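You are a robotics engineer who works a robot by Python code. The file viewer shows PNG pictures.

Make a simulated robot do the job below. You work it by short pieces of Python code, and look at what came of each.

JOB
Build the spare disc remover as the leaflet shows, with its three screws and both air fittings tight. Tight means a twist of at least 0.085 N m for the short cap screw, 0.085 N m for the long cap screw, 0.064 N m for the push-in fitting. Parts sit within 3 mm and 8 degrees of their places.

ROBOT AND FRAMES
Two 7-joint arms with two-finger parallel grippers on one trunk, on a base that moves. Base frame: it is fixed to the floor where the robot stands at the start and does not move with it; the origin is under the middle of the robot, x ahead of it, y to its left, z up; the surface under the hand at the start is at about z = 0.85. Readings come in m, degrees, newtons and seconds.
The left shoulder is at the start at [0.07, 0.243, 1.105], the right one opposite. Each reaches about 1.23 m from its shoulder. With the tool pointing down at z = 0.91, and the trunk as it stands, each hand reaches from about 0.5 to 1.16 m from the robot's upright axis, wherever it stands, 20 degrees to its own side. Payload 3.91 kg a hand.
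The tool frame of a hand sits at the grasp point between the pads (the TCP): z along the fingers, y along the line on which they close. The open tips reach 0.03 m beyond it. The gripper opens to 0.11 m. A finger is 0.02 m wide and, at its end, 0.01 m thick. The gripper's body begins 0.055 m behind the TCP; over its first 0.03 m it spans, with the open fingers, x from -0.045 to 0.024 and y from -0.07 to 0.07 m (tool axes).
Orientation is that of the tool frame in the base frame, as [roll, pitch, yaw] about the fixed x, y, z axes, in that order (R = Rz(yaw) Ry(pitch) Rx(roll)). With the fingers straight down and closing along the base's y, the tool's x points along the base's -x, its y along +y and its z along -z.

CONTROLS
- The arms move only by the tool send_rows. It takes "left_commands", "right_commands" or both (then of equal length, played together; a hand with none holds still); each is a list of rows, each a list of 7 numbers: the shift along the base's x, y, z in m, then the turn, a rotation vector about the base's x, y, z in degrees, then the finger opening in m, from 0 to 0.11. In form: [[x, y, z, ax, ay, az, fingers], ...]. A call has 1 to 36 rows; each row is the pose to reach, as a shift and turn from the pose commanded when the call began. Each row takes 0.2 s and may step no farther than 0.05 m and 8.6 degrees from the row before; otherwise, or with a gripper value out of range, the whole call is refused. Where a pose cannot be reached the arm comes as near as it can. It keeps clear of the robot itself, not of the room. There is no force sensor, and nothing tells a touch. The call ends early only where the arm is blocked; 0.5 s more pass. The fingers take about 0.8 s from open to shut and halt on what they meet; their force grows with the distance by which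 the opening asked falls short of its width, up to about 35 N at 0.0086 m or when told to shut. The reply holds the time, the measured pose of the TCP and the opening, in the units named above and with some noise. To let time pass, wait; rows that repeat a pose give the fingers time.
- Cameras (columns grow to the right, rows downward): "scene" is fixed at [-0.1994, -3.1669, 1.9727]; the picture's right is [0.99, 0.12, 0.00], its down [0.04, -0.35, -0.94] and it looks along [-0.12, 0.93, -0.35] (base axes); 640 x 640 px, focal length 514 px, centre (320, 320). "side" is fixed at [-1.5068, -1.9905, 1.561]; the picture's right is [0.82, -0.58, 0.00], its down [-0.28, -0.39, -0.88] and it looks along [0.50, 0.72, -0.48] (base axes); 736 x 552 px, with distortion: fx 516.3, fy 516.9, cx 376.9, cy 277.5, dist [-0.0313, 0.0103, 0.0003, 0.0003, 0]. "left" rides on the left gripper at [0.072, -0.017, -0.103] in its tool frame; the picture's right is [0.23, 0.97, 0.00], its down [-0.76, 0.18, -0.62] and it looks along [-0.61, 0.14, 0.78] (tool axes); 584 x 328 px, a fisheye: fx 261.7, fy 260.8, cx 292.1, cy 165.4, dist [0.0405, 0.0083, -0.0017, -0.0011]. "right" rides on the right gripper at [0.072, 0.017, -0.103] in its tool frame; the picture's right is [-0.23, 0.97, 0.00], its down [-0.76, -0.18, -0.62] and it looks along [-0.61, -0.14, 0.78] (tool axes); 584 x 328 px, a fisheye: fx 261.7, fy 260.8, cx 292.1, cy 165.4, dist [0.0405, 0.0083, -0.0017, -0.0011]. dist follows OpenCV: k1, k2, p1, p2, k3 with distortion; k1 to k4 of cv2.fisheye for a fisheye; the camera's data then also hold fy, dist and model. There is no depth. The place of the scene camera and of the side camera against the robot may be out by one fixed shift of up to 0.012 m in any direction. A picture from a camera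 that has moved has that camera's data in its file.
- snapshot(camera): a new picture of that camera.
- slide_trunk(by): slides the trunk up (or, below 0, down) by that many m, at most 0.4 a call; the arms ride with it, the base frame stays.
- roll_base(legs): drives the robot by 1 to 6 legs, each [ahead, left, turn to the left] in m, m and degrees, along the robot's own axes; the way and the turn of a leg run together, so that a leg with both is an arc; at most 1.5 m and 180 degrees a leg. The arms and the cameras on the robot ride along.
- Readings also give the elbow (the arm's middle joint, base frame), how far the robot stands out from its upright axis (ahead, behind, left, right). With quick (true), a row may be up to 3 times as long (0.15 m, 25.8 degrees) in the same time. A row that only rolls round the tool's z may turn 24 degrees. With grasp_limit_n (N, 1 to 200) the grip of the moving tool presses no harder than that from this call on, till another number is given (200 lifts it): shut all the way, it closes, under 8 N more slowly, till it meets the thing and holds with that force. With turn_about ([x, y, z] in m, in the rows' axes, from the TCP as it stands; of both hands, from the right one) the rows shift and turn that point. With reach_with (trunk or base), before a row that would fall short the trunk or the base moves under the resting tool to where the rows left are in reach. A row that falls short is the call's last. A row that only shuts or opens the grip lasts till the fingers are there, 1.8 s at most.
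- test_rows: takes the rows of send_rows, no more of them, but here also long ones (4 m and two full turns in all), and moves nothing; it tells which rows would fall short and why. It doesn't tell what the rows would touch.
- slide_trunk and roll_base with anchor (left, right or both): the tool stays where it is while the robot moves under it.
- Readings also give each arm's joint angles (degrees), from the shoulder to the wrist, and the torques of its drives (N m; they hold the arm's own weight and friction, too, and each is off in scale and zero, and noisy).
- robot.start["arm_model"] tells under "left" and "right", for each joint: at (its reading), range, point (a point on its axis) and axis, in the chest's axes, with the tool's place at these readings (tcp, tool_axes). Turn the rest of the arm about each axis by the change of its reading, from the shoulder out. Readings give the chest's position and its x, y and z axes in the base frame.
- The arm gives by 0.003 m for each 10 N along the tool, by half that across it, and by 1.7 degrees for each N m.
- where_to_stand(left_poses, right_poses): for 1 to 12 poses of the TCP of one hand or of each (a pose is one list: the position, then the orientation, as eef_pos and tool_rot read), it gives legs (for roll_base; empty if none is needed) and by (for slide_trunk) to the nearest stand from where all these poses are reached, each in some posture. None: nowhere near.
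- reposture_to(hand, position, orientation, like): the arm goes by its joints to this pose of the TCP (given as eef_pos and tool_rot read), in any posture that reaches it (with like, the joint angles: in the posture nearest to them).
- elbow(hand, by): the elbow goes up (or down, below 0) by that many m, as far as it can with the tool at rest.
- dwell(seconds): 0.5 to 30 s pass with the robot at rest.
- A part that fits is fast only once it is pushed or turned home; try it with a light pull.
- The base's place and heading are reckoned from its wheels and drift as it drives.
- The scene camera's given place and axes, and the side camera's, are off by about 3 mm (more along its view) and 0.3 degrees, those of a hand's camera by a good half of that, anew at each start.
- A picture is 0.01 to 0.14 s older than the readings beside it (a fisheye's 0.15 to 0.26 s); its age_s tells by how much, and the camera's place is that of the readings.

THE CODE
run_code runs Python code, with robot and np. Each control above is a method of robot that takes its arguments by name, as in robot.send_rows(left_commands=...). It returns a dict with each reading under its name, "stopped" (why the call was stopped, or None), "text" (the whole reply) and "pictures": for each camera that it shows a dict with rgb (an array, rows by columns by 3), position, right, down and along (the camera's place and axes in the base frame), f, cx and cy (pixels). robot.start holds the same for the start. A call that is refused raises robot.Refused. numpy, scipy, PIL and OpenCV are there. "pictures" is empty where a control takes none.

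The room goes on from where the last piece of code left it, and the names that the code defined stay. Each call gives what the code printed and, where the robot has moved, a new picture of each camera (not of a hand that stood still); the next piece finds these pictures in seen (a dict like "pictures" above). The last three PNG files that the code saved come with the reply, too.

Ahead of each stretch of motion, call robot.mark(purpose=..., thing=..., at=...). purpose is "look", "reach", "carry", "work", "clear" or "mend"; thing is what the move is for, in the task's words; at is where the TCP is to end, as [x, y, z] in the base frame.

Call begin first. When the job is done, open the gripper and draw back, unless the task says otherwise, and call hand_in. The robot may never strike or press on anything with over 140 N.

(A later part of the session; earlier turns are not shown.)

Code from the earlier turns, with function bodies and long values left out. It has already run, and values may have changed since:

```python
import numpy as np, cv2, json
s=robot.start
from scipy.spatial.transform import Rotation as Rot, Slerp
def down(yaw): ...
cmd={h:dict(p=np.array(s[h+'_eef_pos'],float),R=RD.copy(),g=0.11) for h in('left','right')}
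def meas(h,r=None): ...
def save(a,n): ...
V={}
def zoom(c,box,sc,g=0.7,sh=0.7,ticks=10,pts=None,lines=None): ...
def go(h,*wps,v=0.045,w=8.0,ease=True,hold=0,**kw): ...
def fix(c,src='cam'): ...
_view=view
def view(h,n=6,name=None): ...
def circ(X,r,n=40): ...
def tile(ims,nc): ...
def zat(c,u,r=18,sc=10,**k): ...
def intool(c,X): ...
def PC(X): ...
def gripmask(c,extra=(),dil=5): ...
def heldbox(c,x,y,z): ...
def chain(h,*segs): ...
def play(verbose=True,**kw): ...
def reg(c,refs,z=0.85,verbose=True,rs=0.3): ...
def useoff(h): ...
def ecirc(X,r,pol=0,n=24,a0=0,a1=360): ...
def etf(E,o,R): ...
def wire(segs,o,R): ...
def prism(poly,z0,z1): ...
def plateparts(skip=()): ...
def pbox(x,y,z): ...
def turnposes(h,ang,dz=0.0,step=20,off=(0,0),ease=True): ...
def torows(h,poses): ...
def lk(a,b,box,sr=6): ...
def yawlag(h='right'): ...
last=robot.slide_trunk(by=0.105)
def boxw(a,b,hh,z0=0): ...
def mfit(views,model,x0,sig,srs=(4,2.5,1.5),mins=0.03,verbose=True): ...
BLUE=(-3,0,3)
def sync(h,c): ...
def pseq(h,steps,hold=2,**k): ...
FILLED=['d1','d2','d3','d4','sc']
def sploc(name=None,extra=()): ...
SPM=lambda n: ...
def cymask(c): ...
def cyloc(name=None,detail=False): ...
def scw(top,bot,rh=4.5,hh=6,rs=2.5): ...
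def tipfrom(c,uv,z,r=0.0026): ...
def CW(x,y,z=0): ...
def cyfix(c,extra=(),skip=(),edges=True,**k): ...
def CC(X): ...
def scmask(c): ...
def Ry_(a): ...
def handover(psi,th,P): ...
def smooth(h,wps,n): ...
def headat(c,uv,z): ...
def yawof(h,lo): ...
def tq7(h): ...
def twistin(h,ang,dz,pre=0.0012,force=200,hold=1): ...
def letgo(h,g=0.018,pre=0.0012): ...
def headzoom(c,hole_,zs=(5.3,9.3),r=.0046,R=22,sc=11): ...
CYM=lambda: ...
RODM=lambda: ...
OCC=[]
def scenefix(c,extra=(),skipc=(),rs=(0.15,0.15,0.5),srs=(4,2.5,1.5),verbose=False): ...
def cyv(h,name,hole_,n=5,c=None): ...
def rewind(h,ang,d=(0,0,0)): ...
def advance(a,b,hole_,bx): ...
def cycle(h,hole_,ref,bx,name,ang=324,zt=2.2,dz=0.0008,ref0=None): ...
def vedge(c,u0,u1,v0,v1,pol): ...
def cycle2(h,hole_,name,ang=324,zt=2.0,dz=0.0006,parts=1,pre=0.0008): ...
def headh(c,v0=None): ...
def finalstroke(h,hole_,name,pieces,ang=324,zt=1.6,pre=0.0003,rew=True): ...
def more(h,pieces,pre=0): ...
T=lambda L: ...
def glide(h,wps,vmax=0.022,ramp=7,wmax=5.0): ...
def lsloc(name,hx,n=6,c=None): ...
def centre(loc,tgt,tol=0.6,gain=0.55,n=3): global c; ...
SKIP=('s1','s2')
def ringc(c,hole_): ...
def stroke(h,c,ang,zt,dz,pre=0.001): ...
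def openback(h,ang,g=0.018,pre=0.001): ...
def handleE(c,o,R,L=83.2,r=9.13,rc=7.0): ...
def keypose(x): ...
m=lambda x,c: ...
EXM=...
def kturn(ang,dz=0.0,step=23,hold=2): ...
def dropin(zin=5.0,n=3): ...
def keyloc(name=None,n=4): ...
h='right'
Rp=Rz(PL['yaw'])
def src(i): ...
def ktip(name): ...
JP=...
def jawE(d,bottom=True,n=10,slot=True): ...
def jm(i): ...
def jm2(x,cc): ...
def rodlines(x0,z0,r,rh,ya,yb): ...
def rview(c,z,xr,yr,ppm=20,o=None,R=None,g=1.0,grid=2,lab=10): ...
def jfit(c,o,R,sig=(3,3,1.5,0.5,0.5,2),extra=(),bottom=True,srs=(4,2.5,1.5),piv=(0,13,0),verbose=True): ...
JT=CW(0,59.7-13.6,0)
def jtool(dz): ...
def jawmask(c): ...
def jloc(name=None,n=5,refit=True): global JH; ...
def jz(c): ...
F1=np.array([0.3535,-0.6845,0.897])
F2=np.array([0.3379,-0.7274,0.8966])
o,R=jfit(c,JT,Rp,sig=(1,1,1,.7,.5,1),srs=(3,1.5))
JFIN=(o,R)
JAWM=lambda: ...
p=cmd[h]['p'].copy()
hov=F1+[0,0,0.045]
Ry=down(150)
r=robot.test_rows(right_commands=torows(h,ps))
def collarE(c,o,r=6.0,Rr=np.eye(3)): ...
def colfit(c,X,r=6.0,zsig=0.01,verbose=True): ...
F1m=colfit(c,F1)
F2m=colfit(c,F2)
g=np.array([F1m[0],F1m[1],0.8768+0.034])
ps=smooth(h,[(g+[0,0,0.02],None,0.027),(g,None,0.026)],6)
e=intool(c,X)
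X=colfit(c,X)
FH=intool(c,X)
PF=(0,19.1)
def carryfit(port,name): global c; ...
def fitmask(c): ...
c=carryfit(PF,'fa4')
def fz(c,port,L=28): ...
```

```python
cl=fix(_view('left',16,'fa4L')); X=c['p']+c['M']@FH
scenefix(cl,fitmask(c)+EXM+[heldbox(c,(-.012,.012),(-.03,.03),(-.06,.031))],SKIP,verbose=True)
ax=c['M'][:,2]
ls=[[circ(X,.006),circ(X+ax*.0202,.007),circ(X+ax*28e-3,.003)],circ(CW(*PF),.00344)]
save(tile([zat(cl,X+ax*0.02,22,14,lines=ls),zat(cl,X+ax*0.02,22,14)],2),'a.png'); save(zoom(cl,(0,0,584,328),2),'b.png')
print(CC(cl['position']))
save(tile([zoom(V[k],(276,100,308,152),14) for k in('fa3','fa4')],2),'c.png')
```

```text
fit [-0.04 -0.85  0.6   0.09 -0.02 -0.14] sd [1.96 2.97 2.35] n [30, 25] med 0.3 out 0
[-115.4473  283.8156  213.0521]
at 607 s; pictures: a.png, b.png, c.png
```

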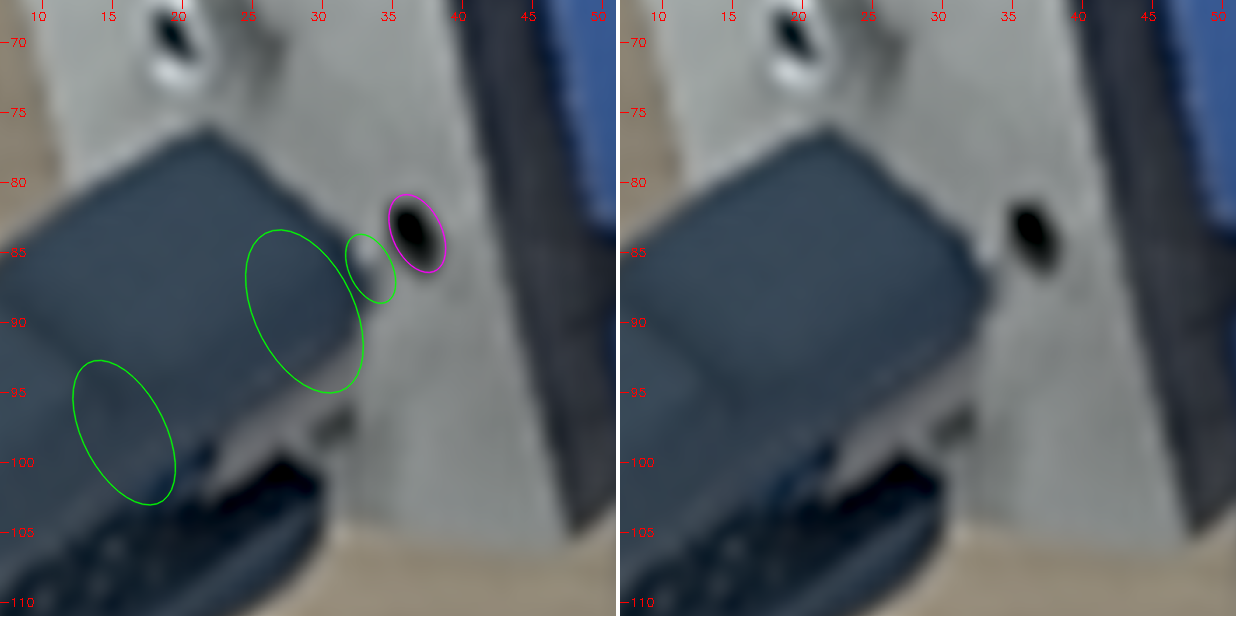

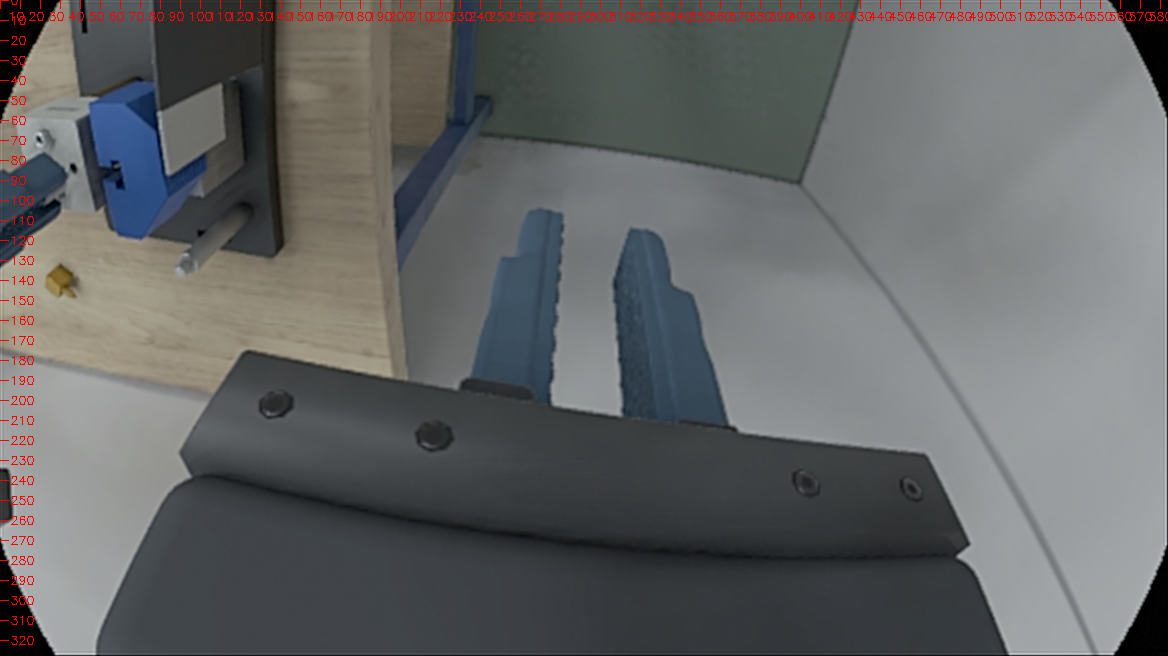

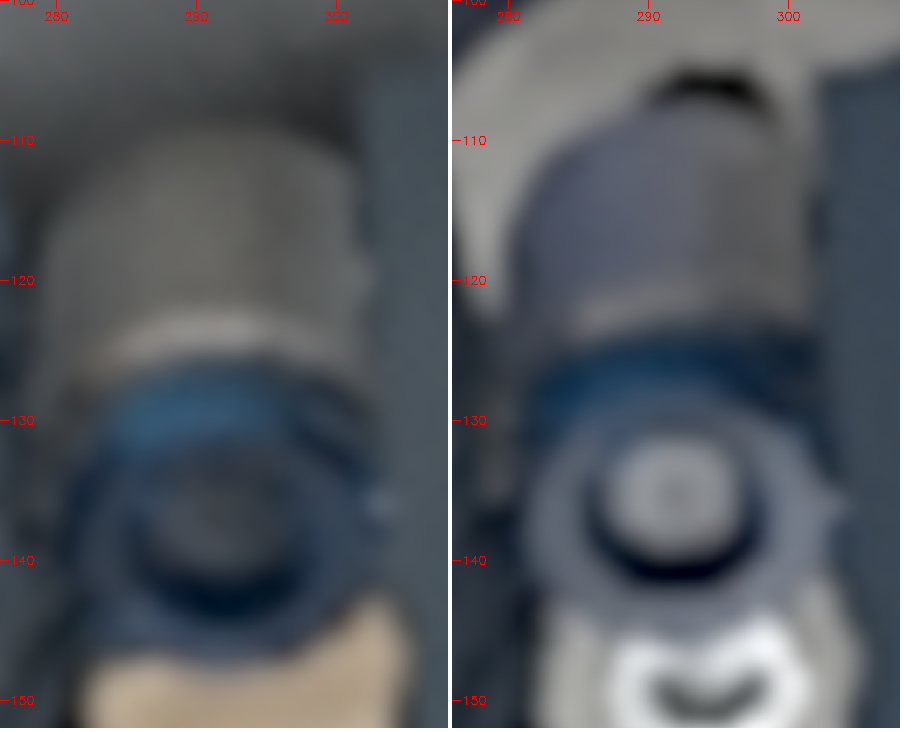

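```python
FH=np.array([0.00035,-0.0001,0.0151]); FB=0.0202
def floc(name=None,n=5):
    c=fix(_view(h,n,name)); scenefix(c,fitmask(c)+EXM,SKIP,verbose=True); t=CC(c['p']+c['M']@(FH+[0,0,FB])); print('  body bottom',np.round(t,2),'px',np.round(lk(FREF,c,(284,124,300,143))[0],2),'tq1',last['right_joint torques'][0],'tq7',tq7(h)); return c,t
FREF=V['fa4']
c=V['fa4']; t=CC(c['p']+c['M']@(FH+[0,0,FB])); print(t)
pseq(h,[(((PF[0]-t[0])*.7,(PF[1]-t[1])*.7,8.6-t[2]),2.5)],verbose=False)
t,ok=centre(floc,PF,0.6,0.55,2); print(ok)
save(fz(c,PF,26),'a.png')
save(zoom(c,(100,0,460,200),3.2,pts=np.vstack(list(plateparts(FILLED).values()))[:,:3],lines=[wire(boxw(57.86,57.63,0,-38),CW(0,-0.42),Rp),wire(prism(JP,-40,0),*JFIN)]),'b.png')
```

```text
[-0.0263 21.0918 13.1543]
fit [-1.69 -0.   -1.63  0.06  0.06  0.21] sd [0.62 0.73 0.54] n [65, 9] med 0.21 out 3
  body bottom [ 0.77 18.13  8.06] px [ 0.03 -0.02] tq1 59.28 tq7 -0.07
fit [-1.67  0.72 -0.16  0.09  0.08  0.21] sd [0.64 0.73 0.53] n [63, 11] med 0.22 out 4
  body bottom [ 0.36 19.16  7.41] px [0.02 0.  ] tq1 58.75 tq7 -0.04
True
at 608 s; pictures: scene, right, side, a.png, b.png
```

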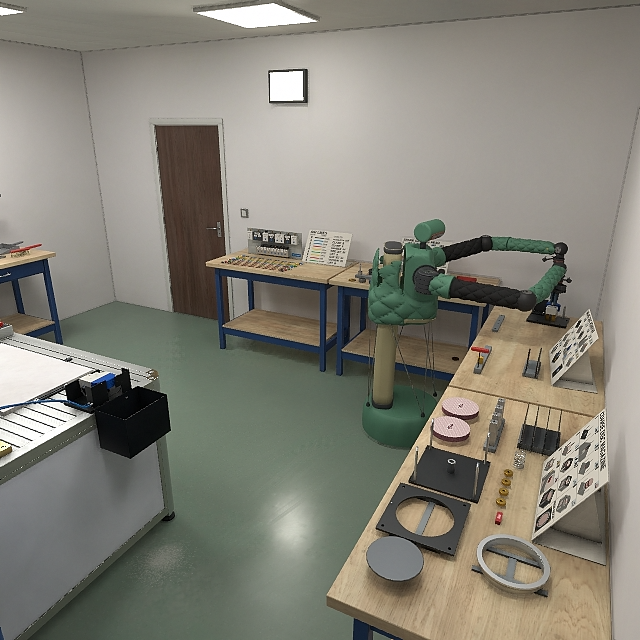

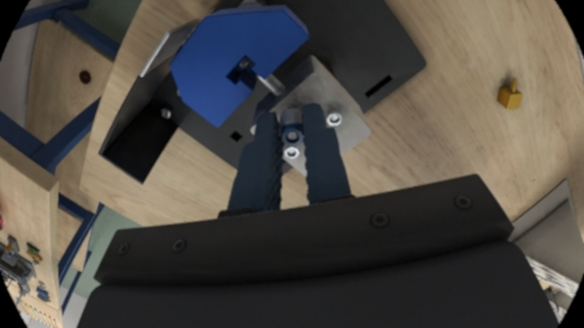

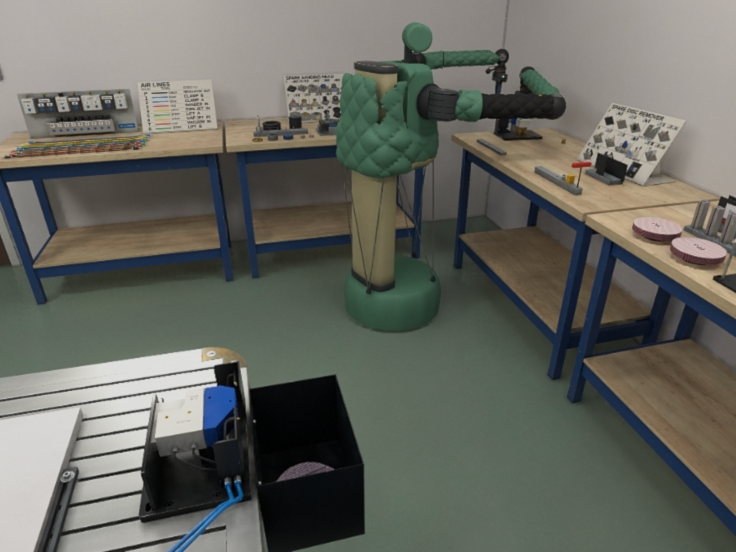

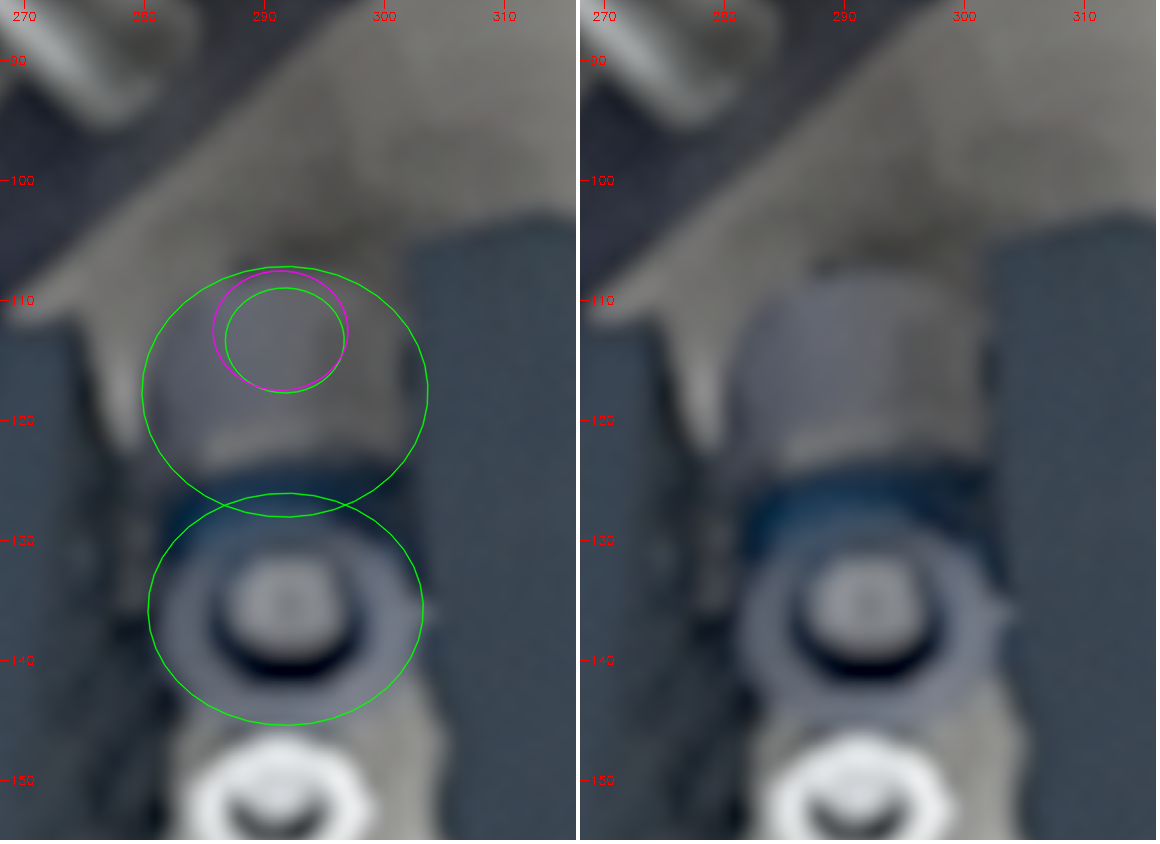

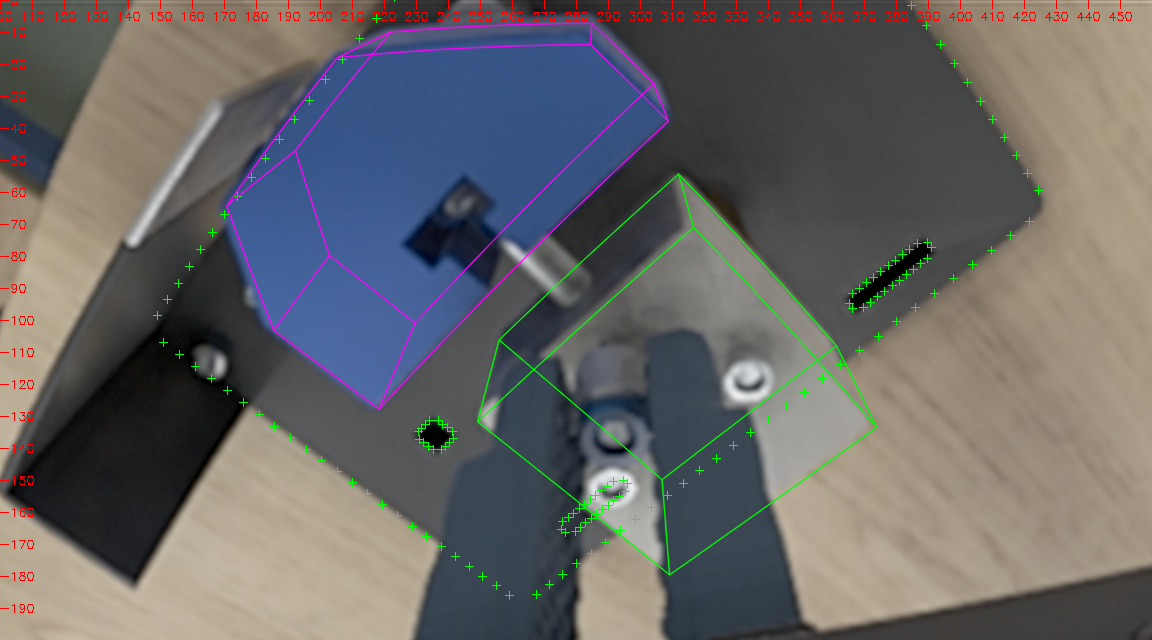

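```python
pseq(h,[((-0.15,0,-4),1.4),((-0.15,0,-8),2)],verbose=False)
c,t=floc('fa5'); save(fz(c,PF,26),'a.png')
```

```text
fit [-0.93  0.12 -0.61  0.08  0.11  0.29] sd [0.64 0.74 0.54] n [62, 8] med 0.25 out 1
  body bottom [-0.15 19.77  2.25] px [ 0.02 -0.19] tq1 54.48 tq7 -0.09
at 610 s; pictures: scene, right, side, a.png
```

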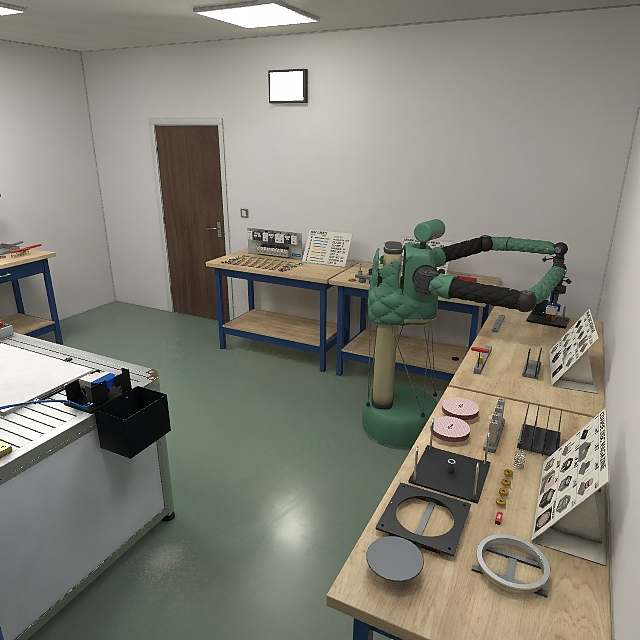

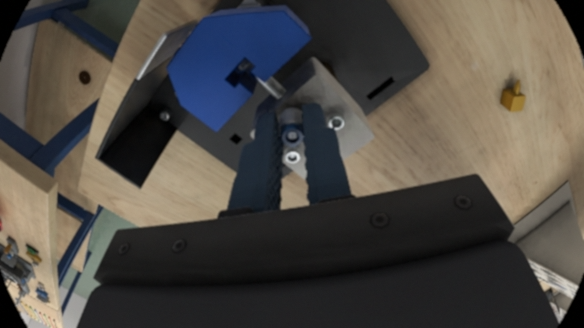

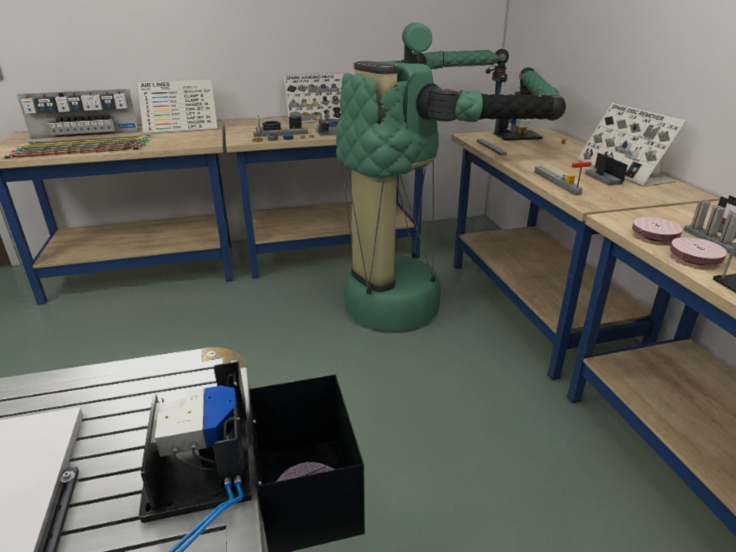

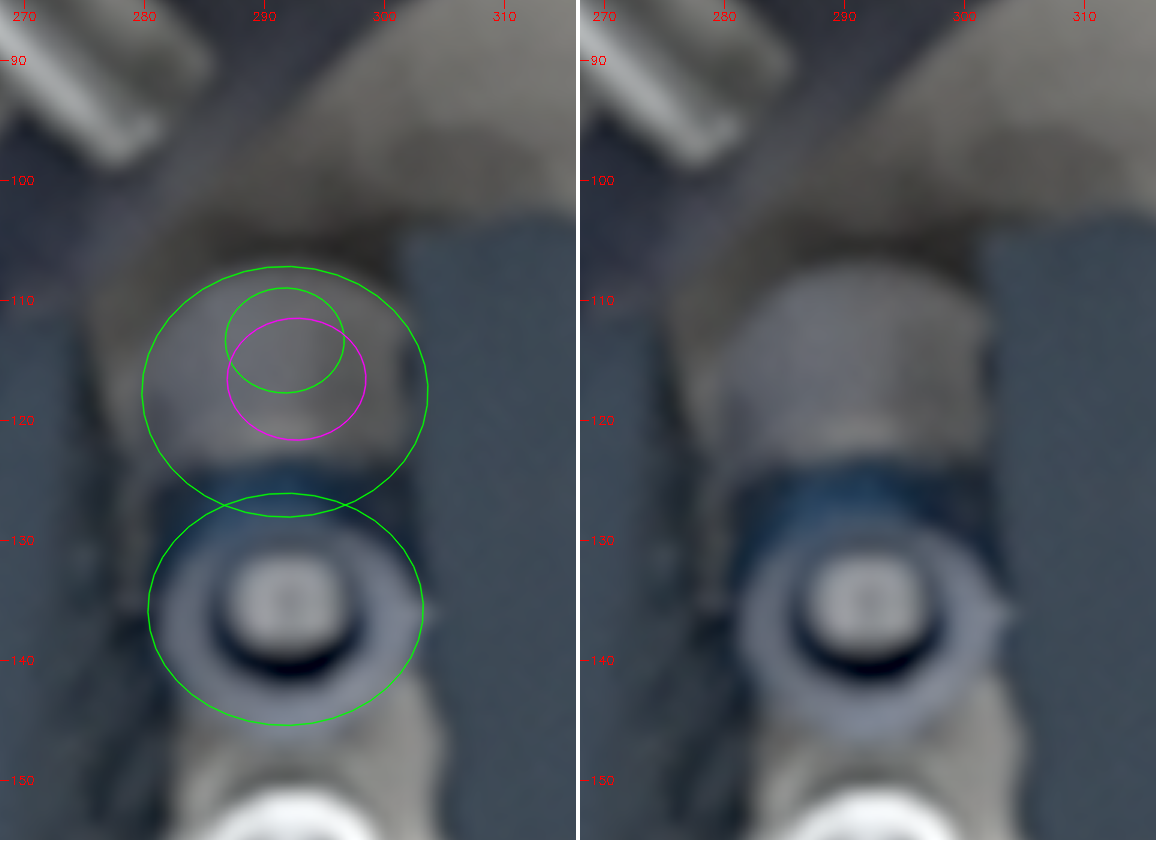

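```python
robot.mark(purpose='work',thing='push-in fitting 1 (screw in)',at=list(map(float,CW(*PF,35))))
ps=turnposes(h,-317,-0.0006,step=23,off=(0,0)); play(right=ps+[ps[-1]]*1,verbose=False)
print('q7',last['right_joint angles'][6],'lag',yawlag(h),'grip',last['right_opening'],last['stopped'])
c,t=floc('fa6'); save(fz(c,PF,26),'a.png')
```

```text
q7 161.7 lag (np.float64(-0.15), np.float64(-0.1)) grip 0.0134 None
fit [-0.93 -0.35 -0.03  0.13  0.05  0.48] sd [0.48 0.59 0.35] n [114, 23] med 0.2 out 10
  body bottom [-0.21 19.55  1.46] px [0.76 0.27] tq1 52.42 tq7 -0.09
at 613 s; pictures: scene, right, side, a.png
```

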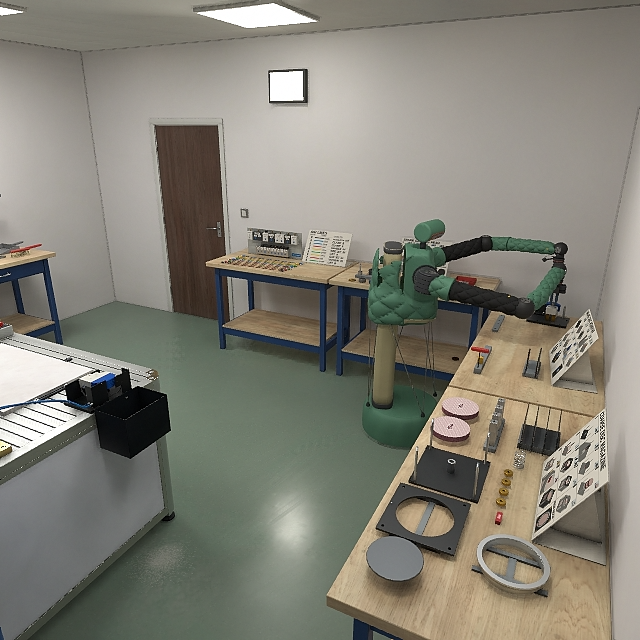

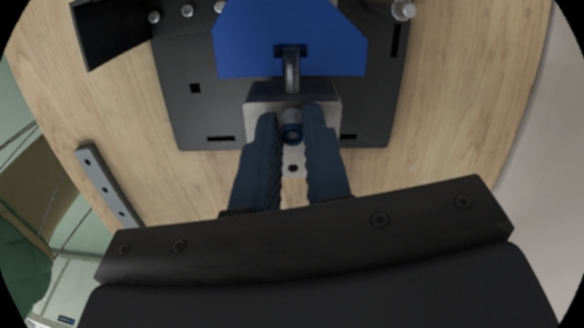

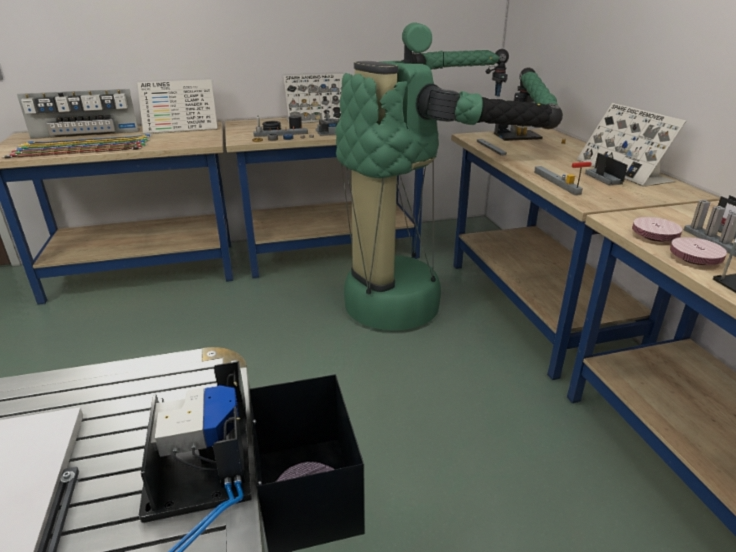

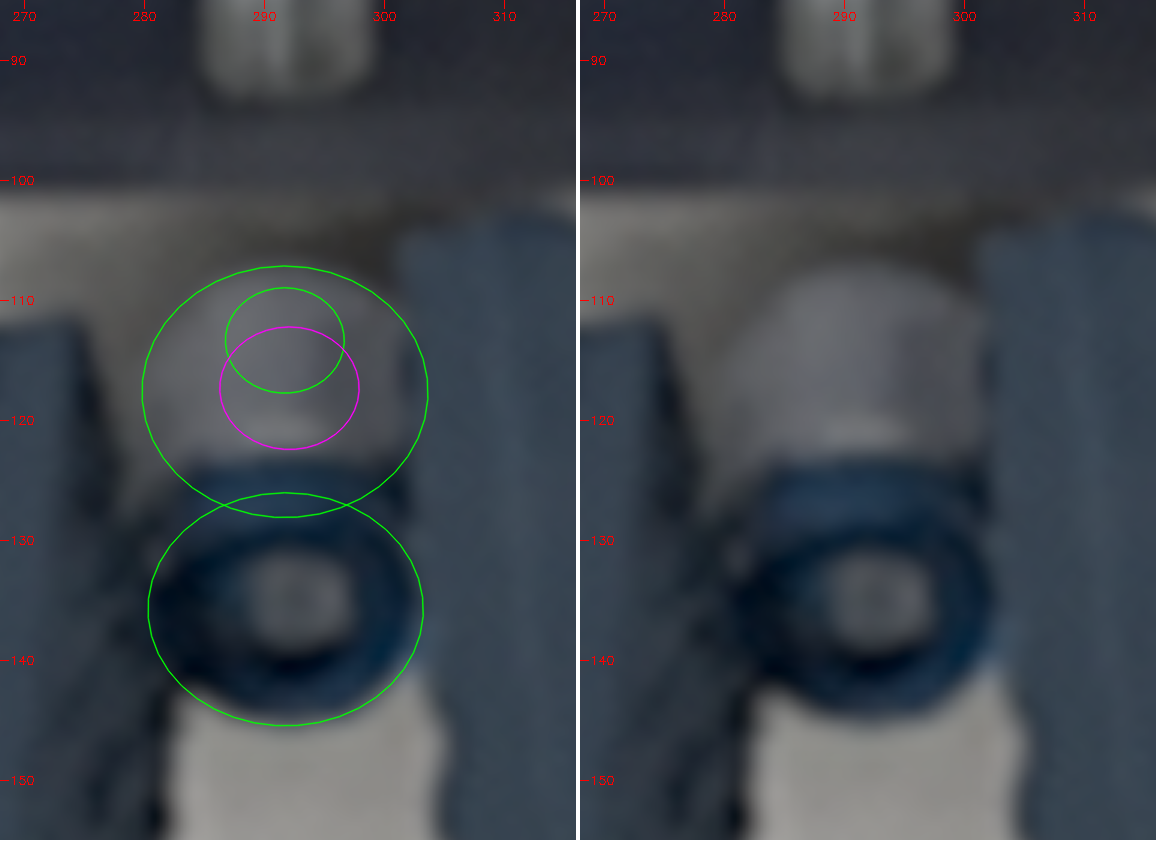

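```python
HR,HH=0.008,0.023
def colz(c,port):
    """height of the collar's top over the cylinder, with the fitting on its port's axis"""
    X=CW(*port,21)
    def m(x,cc):
        o=X+Rp@np.array(x[:3])*1e-3; q=cc['position']-o; a=np.degrees(np.arctan2(q[1],q[0]))
        return etf(np.vstack([ecirc((0,0,0),5.95,-1,14,a+100,a+260),ecirc((0,0,-2.0),5.95,-1,12,a-60,a+60)]),o,np.eye(3))
    x=mfit([(c,gripmask(c,dil=1)*0,BLUE)],m,[0,0,0],[.15,.15,3],srs=(4,2,1.5),verbose=False); return np.round(x+[0,0,21],2)
openback(h,317,0.021,0.0033); c=cyv(h,'fa7',PF,4); print('collar',colz(c,PF))
if np.hypot(*c['t'][:2])<2.2 and c['t'][2]>6.3:
    stroke(h,c,317,7.8,0.0007); c=cyv(h,'fa8',PF,4); print('collar',colz(c,PF))
save(tile([headzoom(V[k],PF,(0,21),.007,R=28,sc=10) for k in('fa7','fa8')],2),'a.png')
```

```text
fit [-1.67  0.27 -0.52  0.07  0.11 -0.04] sd [0.67 0.73 0.55] n [61, 9] med 0.33 out 5
   tips [-1.27 -1.23  8.03] q7 -154.8 t 617.8
collar [-0.08  0.1  20.28]
   grip 0.0134 0.0134 tq7 -0.23 lag (np.float64(-0.07), np.float64(-0.1)) q7 162.0 stopped None
fit [ 1.53  2.13  3.35  0.02 -0.   -0.03] sd [0.93 0.8  0.92] n [16, 11] med 0.65 out 9
   tips [ 2.64  2.94 12.27] q7 162.0 t 621.9
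collar [-0.07 -0.   21.29]
at 622 s; pictures: scene, side, a.png
```

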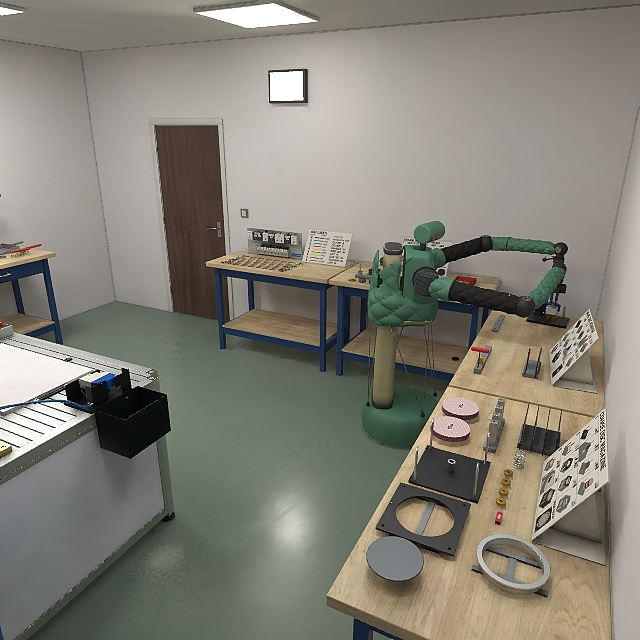

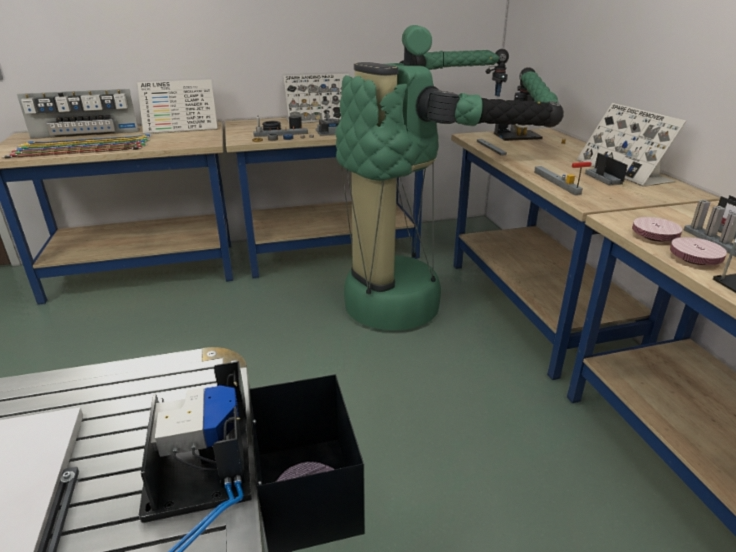

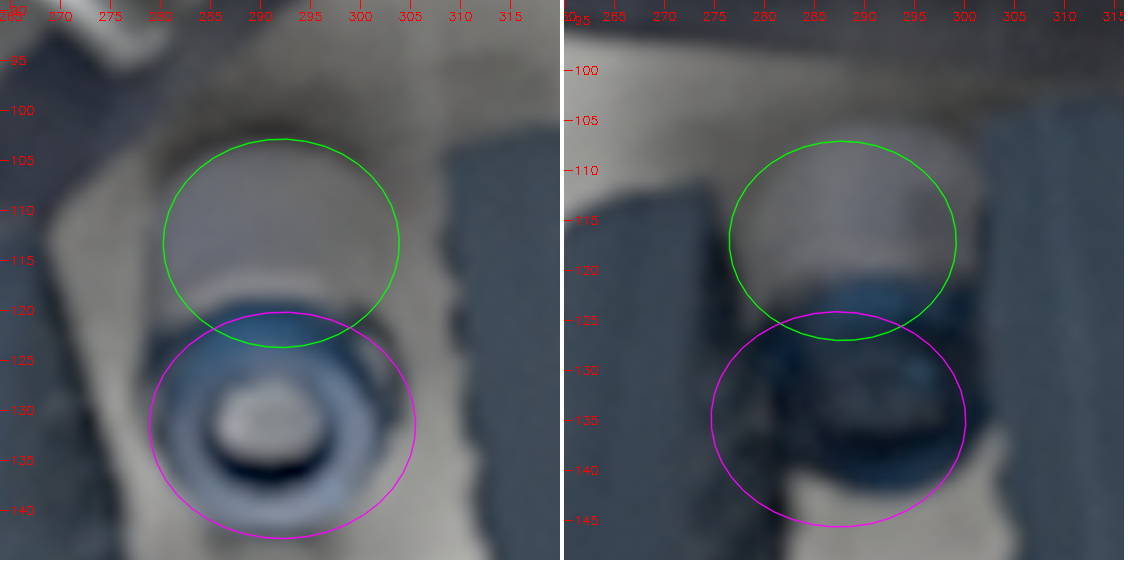

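```python
c=cyv(h,'fa8',PF,5); print('collar',colz(c,PF), last['right_joint torques'], meas(h)[0], cmd[h]['p'])
save(zoom(c,(100,0,460,200),3.2,pts=np.vstack(list(plateparts(FILLED).values()))[:,:3],lines=[wire(boxw(57.86,57.63,0,-38),CW(0,-0.42),Rp),wire(prism(JP,-40,0),*JFIN)]),'b.png')
save(tile([headzoom(V[k],PF,(0,21),.007,R=28,sc=10) for k in('fa6','fa8')],2),'a.png')
```

```text
fit [ 1.53  2.09  3.16  0.02 -0.01 -0.11] sd [0.92 0.8  0.94] n [15, 10] med 0.6 out 10
   tips [ 2.57  2.91 12.07] q7 162.0 t 621.9
collar [-0.06 -0.   20.81] [56.44, 0.72, 16.47, 2.75, 0.09, 0.15, -0.23] [ 0.8721 -0.0313  0.9887] [ 0.873  -0.0297  0.9871]
at 622 s; pictures: b.png, a.png
```

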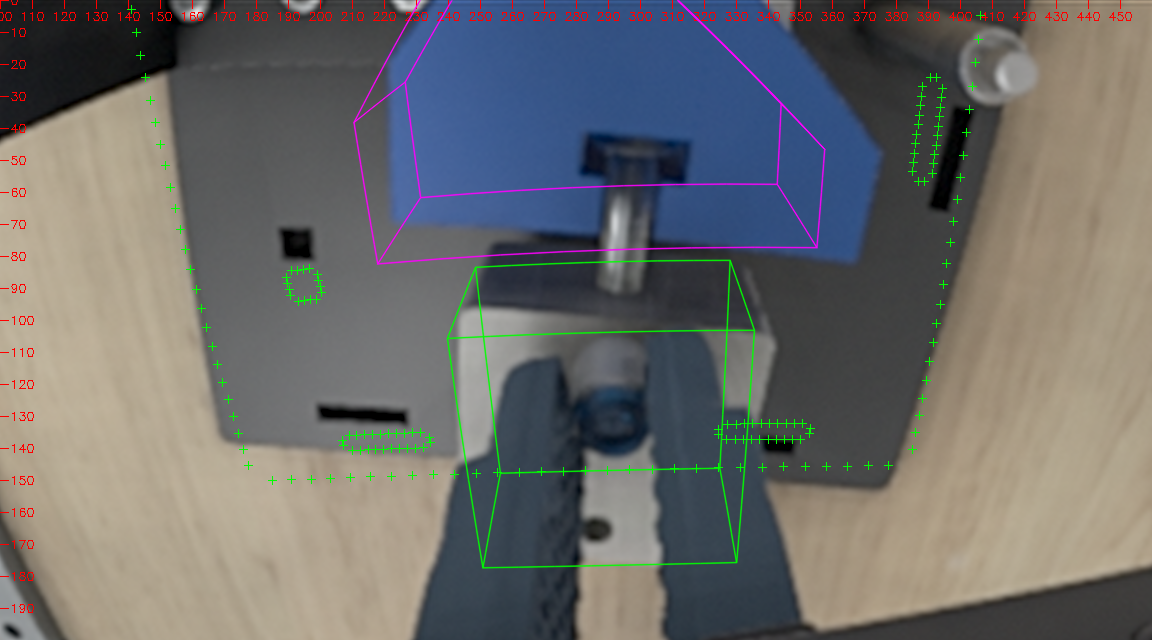

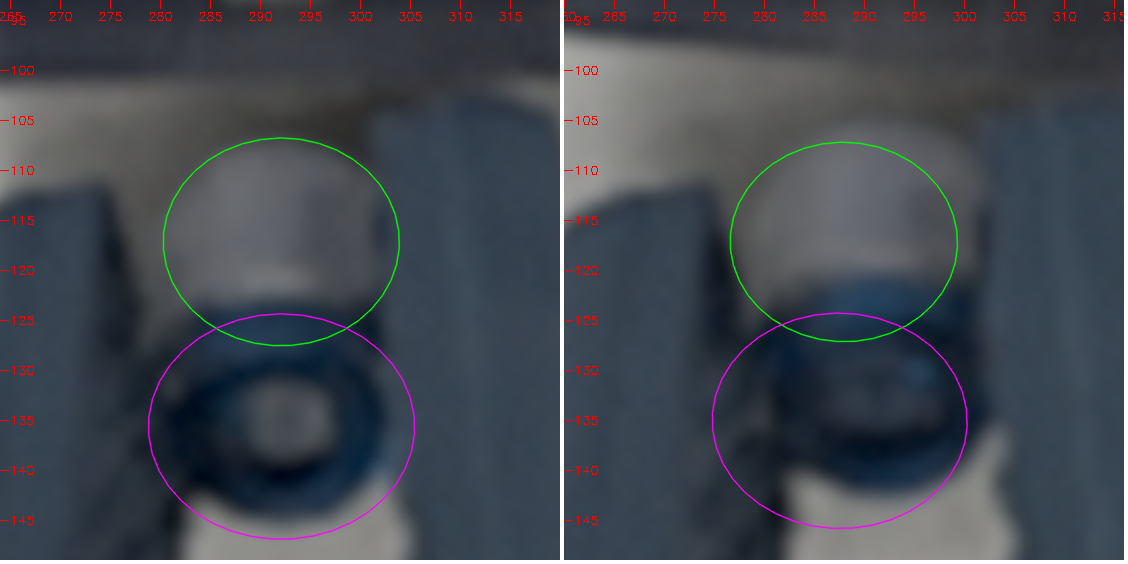

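```python
cl2=fix(_view('left',6,'fa8L'))
a=zoom(V['fa6'],(0,0,584,230),2); b=zoom(V['fa8'],(0,0,584,230),2)
save(tile([a,b],1),'a.png')
save(tile([zoom(V['fa4L'],(0,0,200,170),3),zoom(cl2,(0,0,200,170),3)],2),'b.png')
s=robot.snapshot(camera='right'); print(s['pictures']['right'].get('age_s'), s['clock'])
```

```text
Traceback (most recent call last):
  File "code239", line 5, in <module>
    s=robot.snapshot(camera='right'); print(s['pictures']['right'].get('age_s'), s['clock'])
                                                                                 ~^^^^^^^^^
KeyError: 'clock'
at 622 s; pictures: a.png, b.png
```

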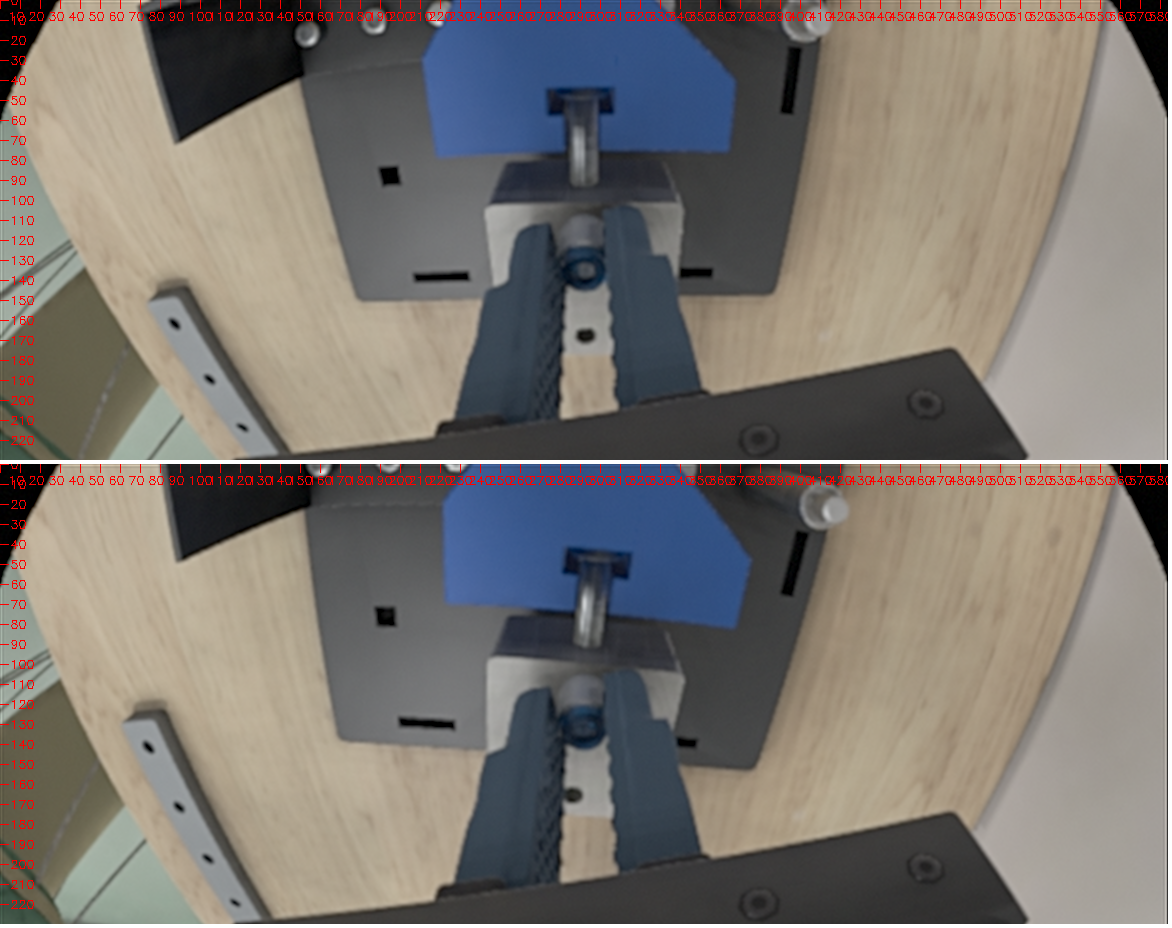

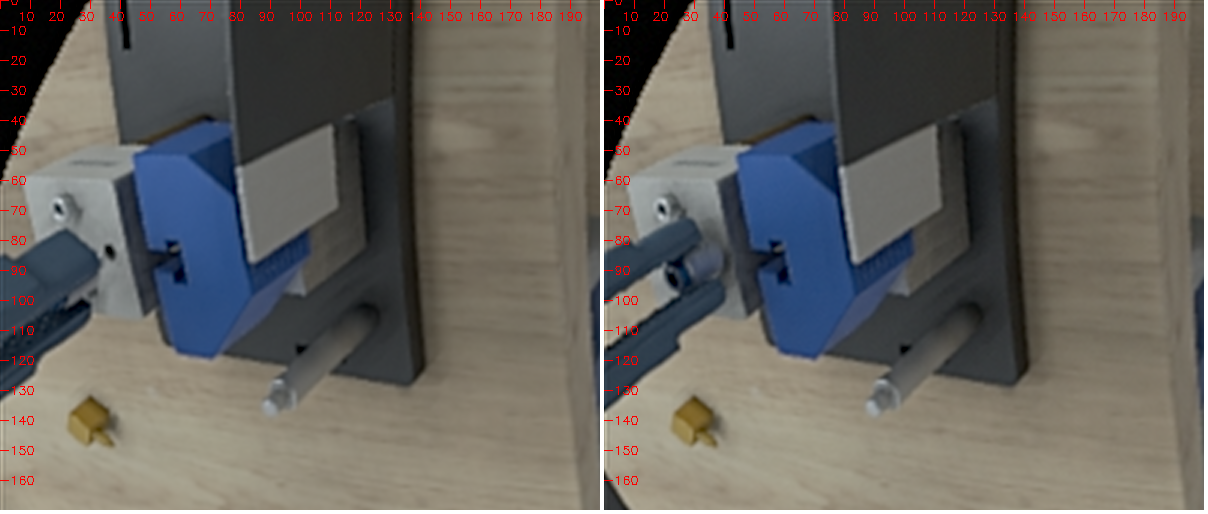

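```python
def more(h,pieces,pre=0,stop=0.45,hold=2):
    for a in pieces:
        ps=turnposes(h,-a,-pre,step=23,ease=False); pre=0
        play(**{h:ps+[ps[-1]]*hold},verbose=False); lg=yawlag(h); print('   turned',a,'q7',last[h+'_joint angles'][6],'tq7',tq7(h),'lag',lg,'grip',last[h+'_opening'],'tq1',last[h+'_joint torques'][0])
        if np.mean(lg)>stop: return True
    return False
openback(h,317,0.021,0.0013); c=cyv(h,'fa9',PF,4); print('collar',colz(c,PF))
if np.hypot(*c['t'][:2])<2.2 and c['t'][2]>6.3:
    stroke(h,c,180,7.6,0.0004)
    if np.mean(yawlag(h))<0.45: more(h,[46,46,45])
    c=cyv(h,'fa10',PF,4); print('collar',colz(c,PF))
save(tile([headzoom(V[k],PF,(0,21),.007,R=28,sc=10) for k in('fa9','fa10')],2),'a.png')
```

```text
fit [-2.33  0.    0.55  0.06  0.09  0.32] sd [0.66 0.72 0.53] n [61, 8] med 0.23 out 0
   tips [-0.67  0.19  9.35] q7 -154.7 t 626.4
collar [-0.17  0.16 21.05]
   grip 0.0137 0.0137 tq7 -0.04 lag (np.float64(-0.22), np.float64(-0.2)) q7 25.3 stopped None
   turned 46 q7 71.2 tq7 -0.19 lag (np.float64(-0.01), np.float64(0.0)) grip 0.0137 tq1 54.3
   turned 46 q7 117.2 tq7 0.12 lag (np.float64(-0.21), np.float64(-0.2)) grip 0.0137 tq1 55.28
   turned 45 q7 161.5 tq7 0.02 lag (np.float64(0.15), np.float64(0.2)) grip 0.0137 tq1 54.76
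fit [-2.81 -1.1  -0.04  0.14  0.06  1.07] sd [0.46 0.54 0.35] n [114, 29] med 0.2 out 10
   tips [-0.08  0.07  7.01] q7 161.5 t 632.3
collar [-0.    0.04 20.22]
at 632 s; pictures: scene, side, a.png
```

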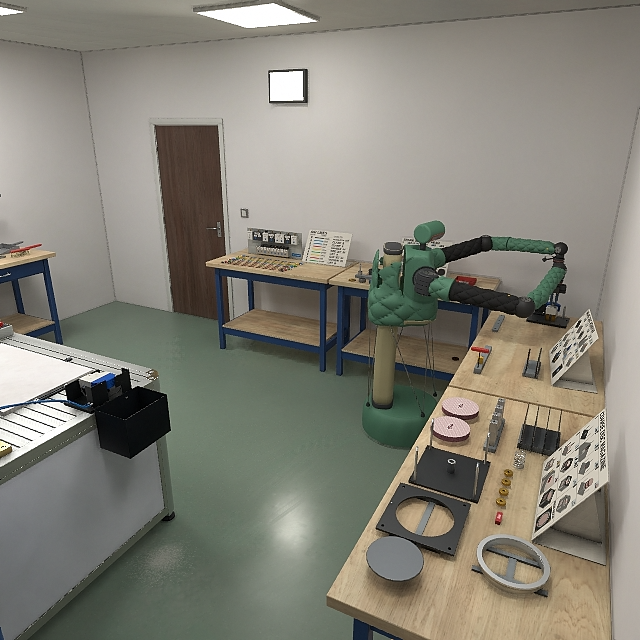

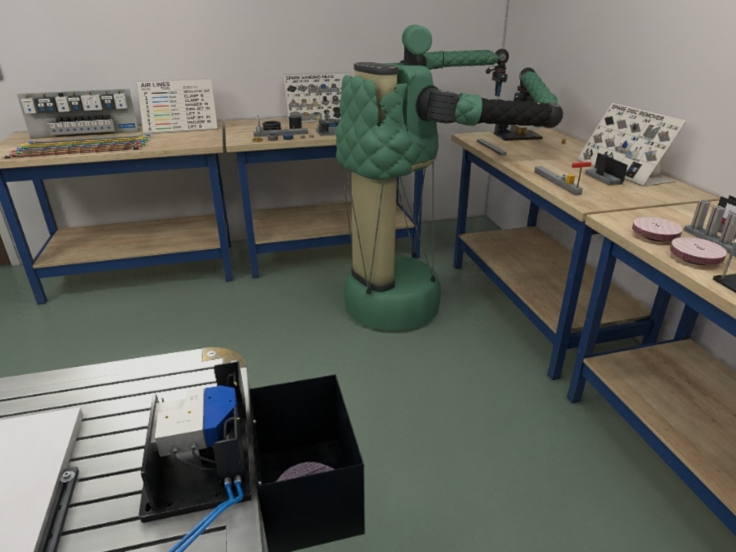

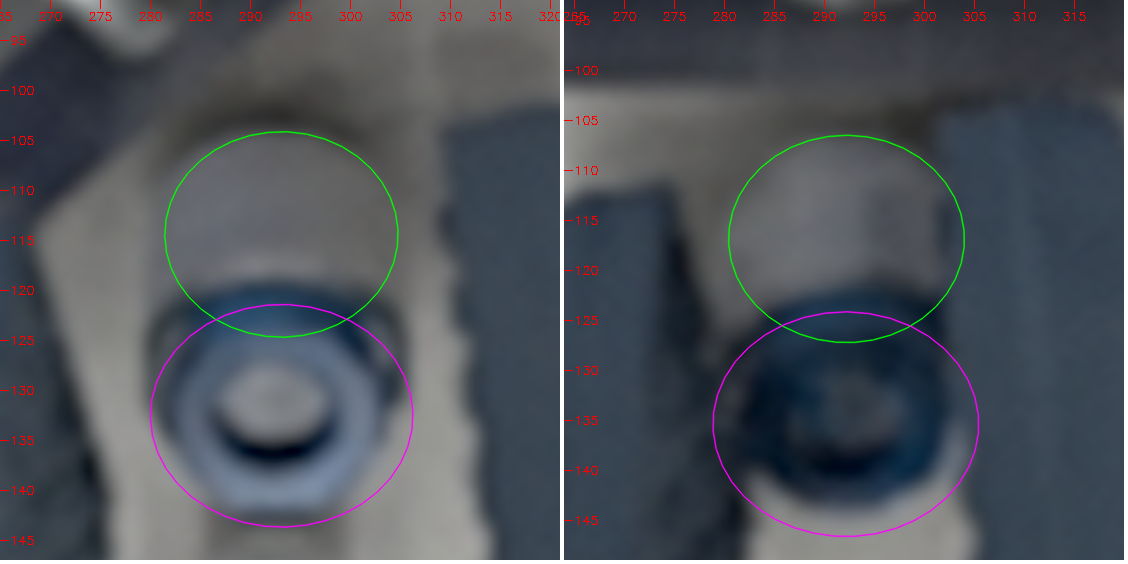

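```python
openback(h,188,0.021,0.0018); c=cyv(h,'fa11',PF,4); print('collar',colz(c,PF))
if np.hypot(*c['t'][:2])<2.2 and c['t'][2]>6.3:
    t=c['t']; d=np.array([-t[0]*0.5 if abs(t[0])>0.9 else 0,-t[1]*0.5 if abs(t[1])>0.9 else 0,(7.3-t[2])*0.8])
    go(h,(cmd[h]['p']+Rp@d*1e-3,None,0.0),hold=0,grasp_limit_n=200,verbose=False,ease=False,v=0.01); print('lag0',yawlag(h),tq7(h),last['right_opening'])
    more(h,[23,23,23,23,23,23],pre=0.0008,stop=0.55)
    c=cyv(h,'fa12',PF,4); print('collar',colz(c,PF))
save(tile([headzoom(V[k],PF,(0,21),.007,R=28,sc=10) for k in('fa11','fa12')],2),'a.png')
```

```text
fit [-1.17 -0.16 -2.33  0.11  0.17 -0.17] sd [0.28 0.35 0.28] n [108, 40] med 0.11 out 3
   tips [0.13 0.22 7.73] q7 -25.9 t 635.6
collar [ 0.1   0.01 19.95]
lag0 (np.float64(0.2), np.float64(0.2)) -0.06 0.0136
   turned 23 q7 -3.1 tq7 0.11 lag (np.float64(0.33), np.float64(0.3)) grip 0.0136 tq1 55.22
   turned 23 q7 19.9 tq7 -0.21 lag (np.float64(0.18), np.float64(0.3)) grip 0.0136 tq1 54.62
   turned 23 q7 42.8 tq7 0.04 lag (np.float64(0.26), np.float64(0.2)) grip 0.0136 tq1 55.74
   turned 23 q7 66.0 tq7 -0.12 lag (np.float64(0.03), np.float64(0.1)) grip 0.0136 tq1 56.93
   turned 23 q7 88.8 tq7 0.07 lag (np.float64(-0.02), np.float64(0.1)) grip 0.0136 tq1 53.87
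   turned 23 q7 111.8 tq7 0.03 lag (np.float64(-0.05), np.float64(-0.1)) grip 0.0136 tq1 54.47
fit [-0.78 -2.21 -0.09  0.    0.04  0.9 ] sd [0.58 0.53 0.74] n [52, 23] med 0.41 out 14
   tips [ 0.87 -1.44  7.4 ] q7 111.8 t 640.5
collar [-0.12 -0.16 21.68]
at 641 s; pictures: scene, right, side, a.png
```

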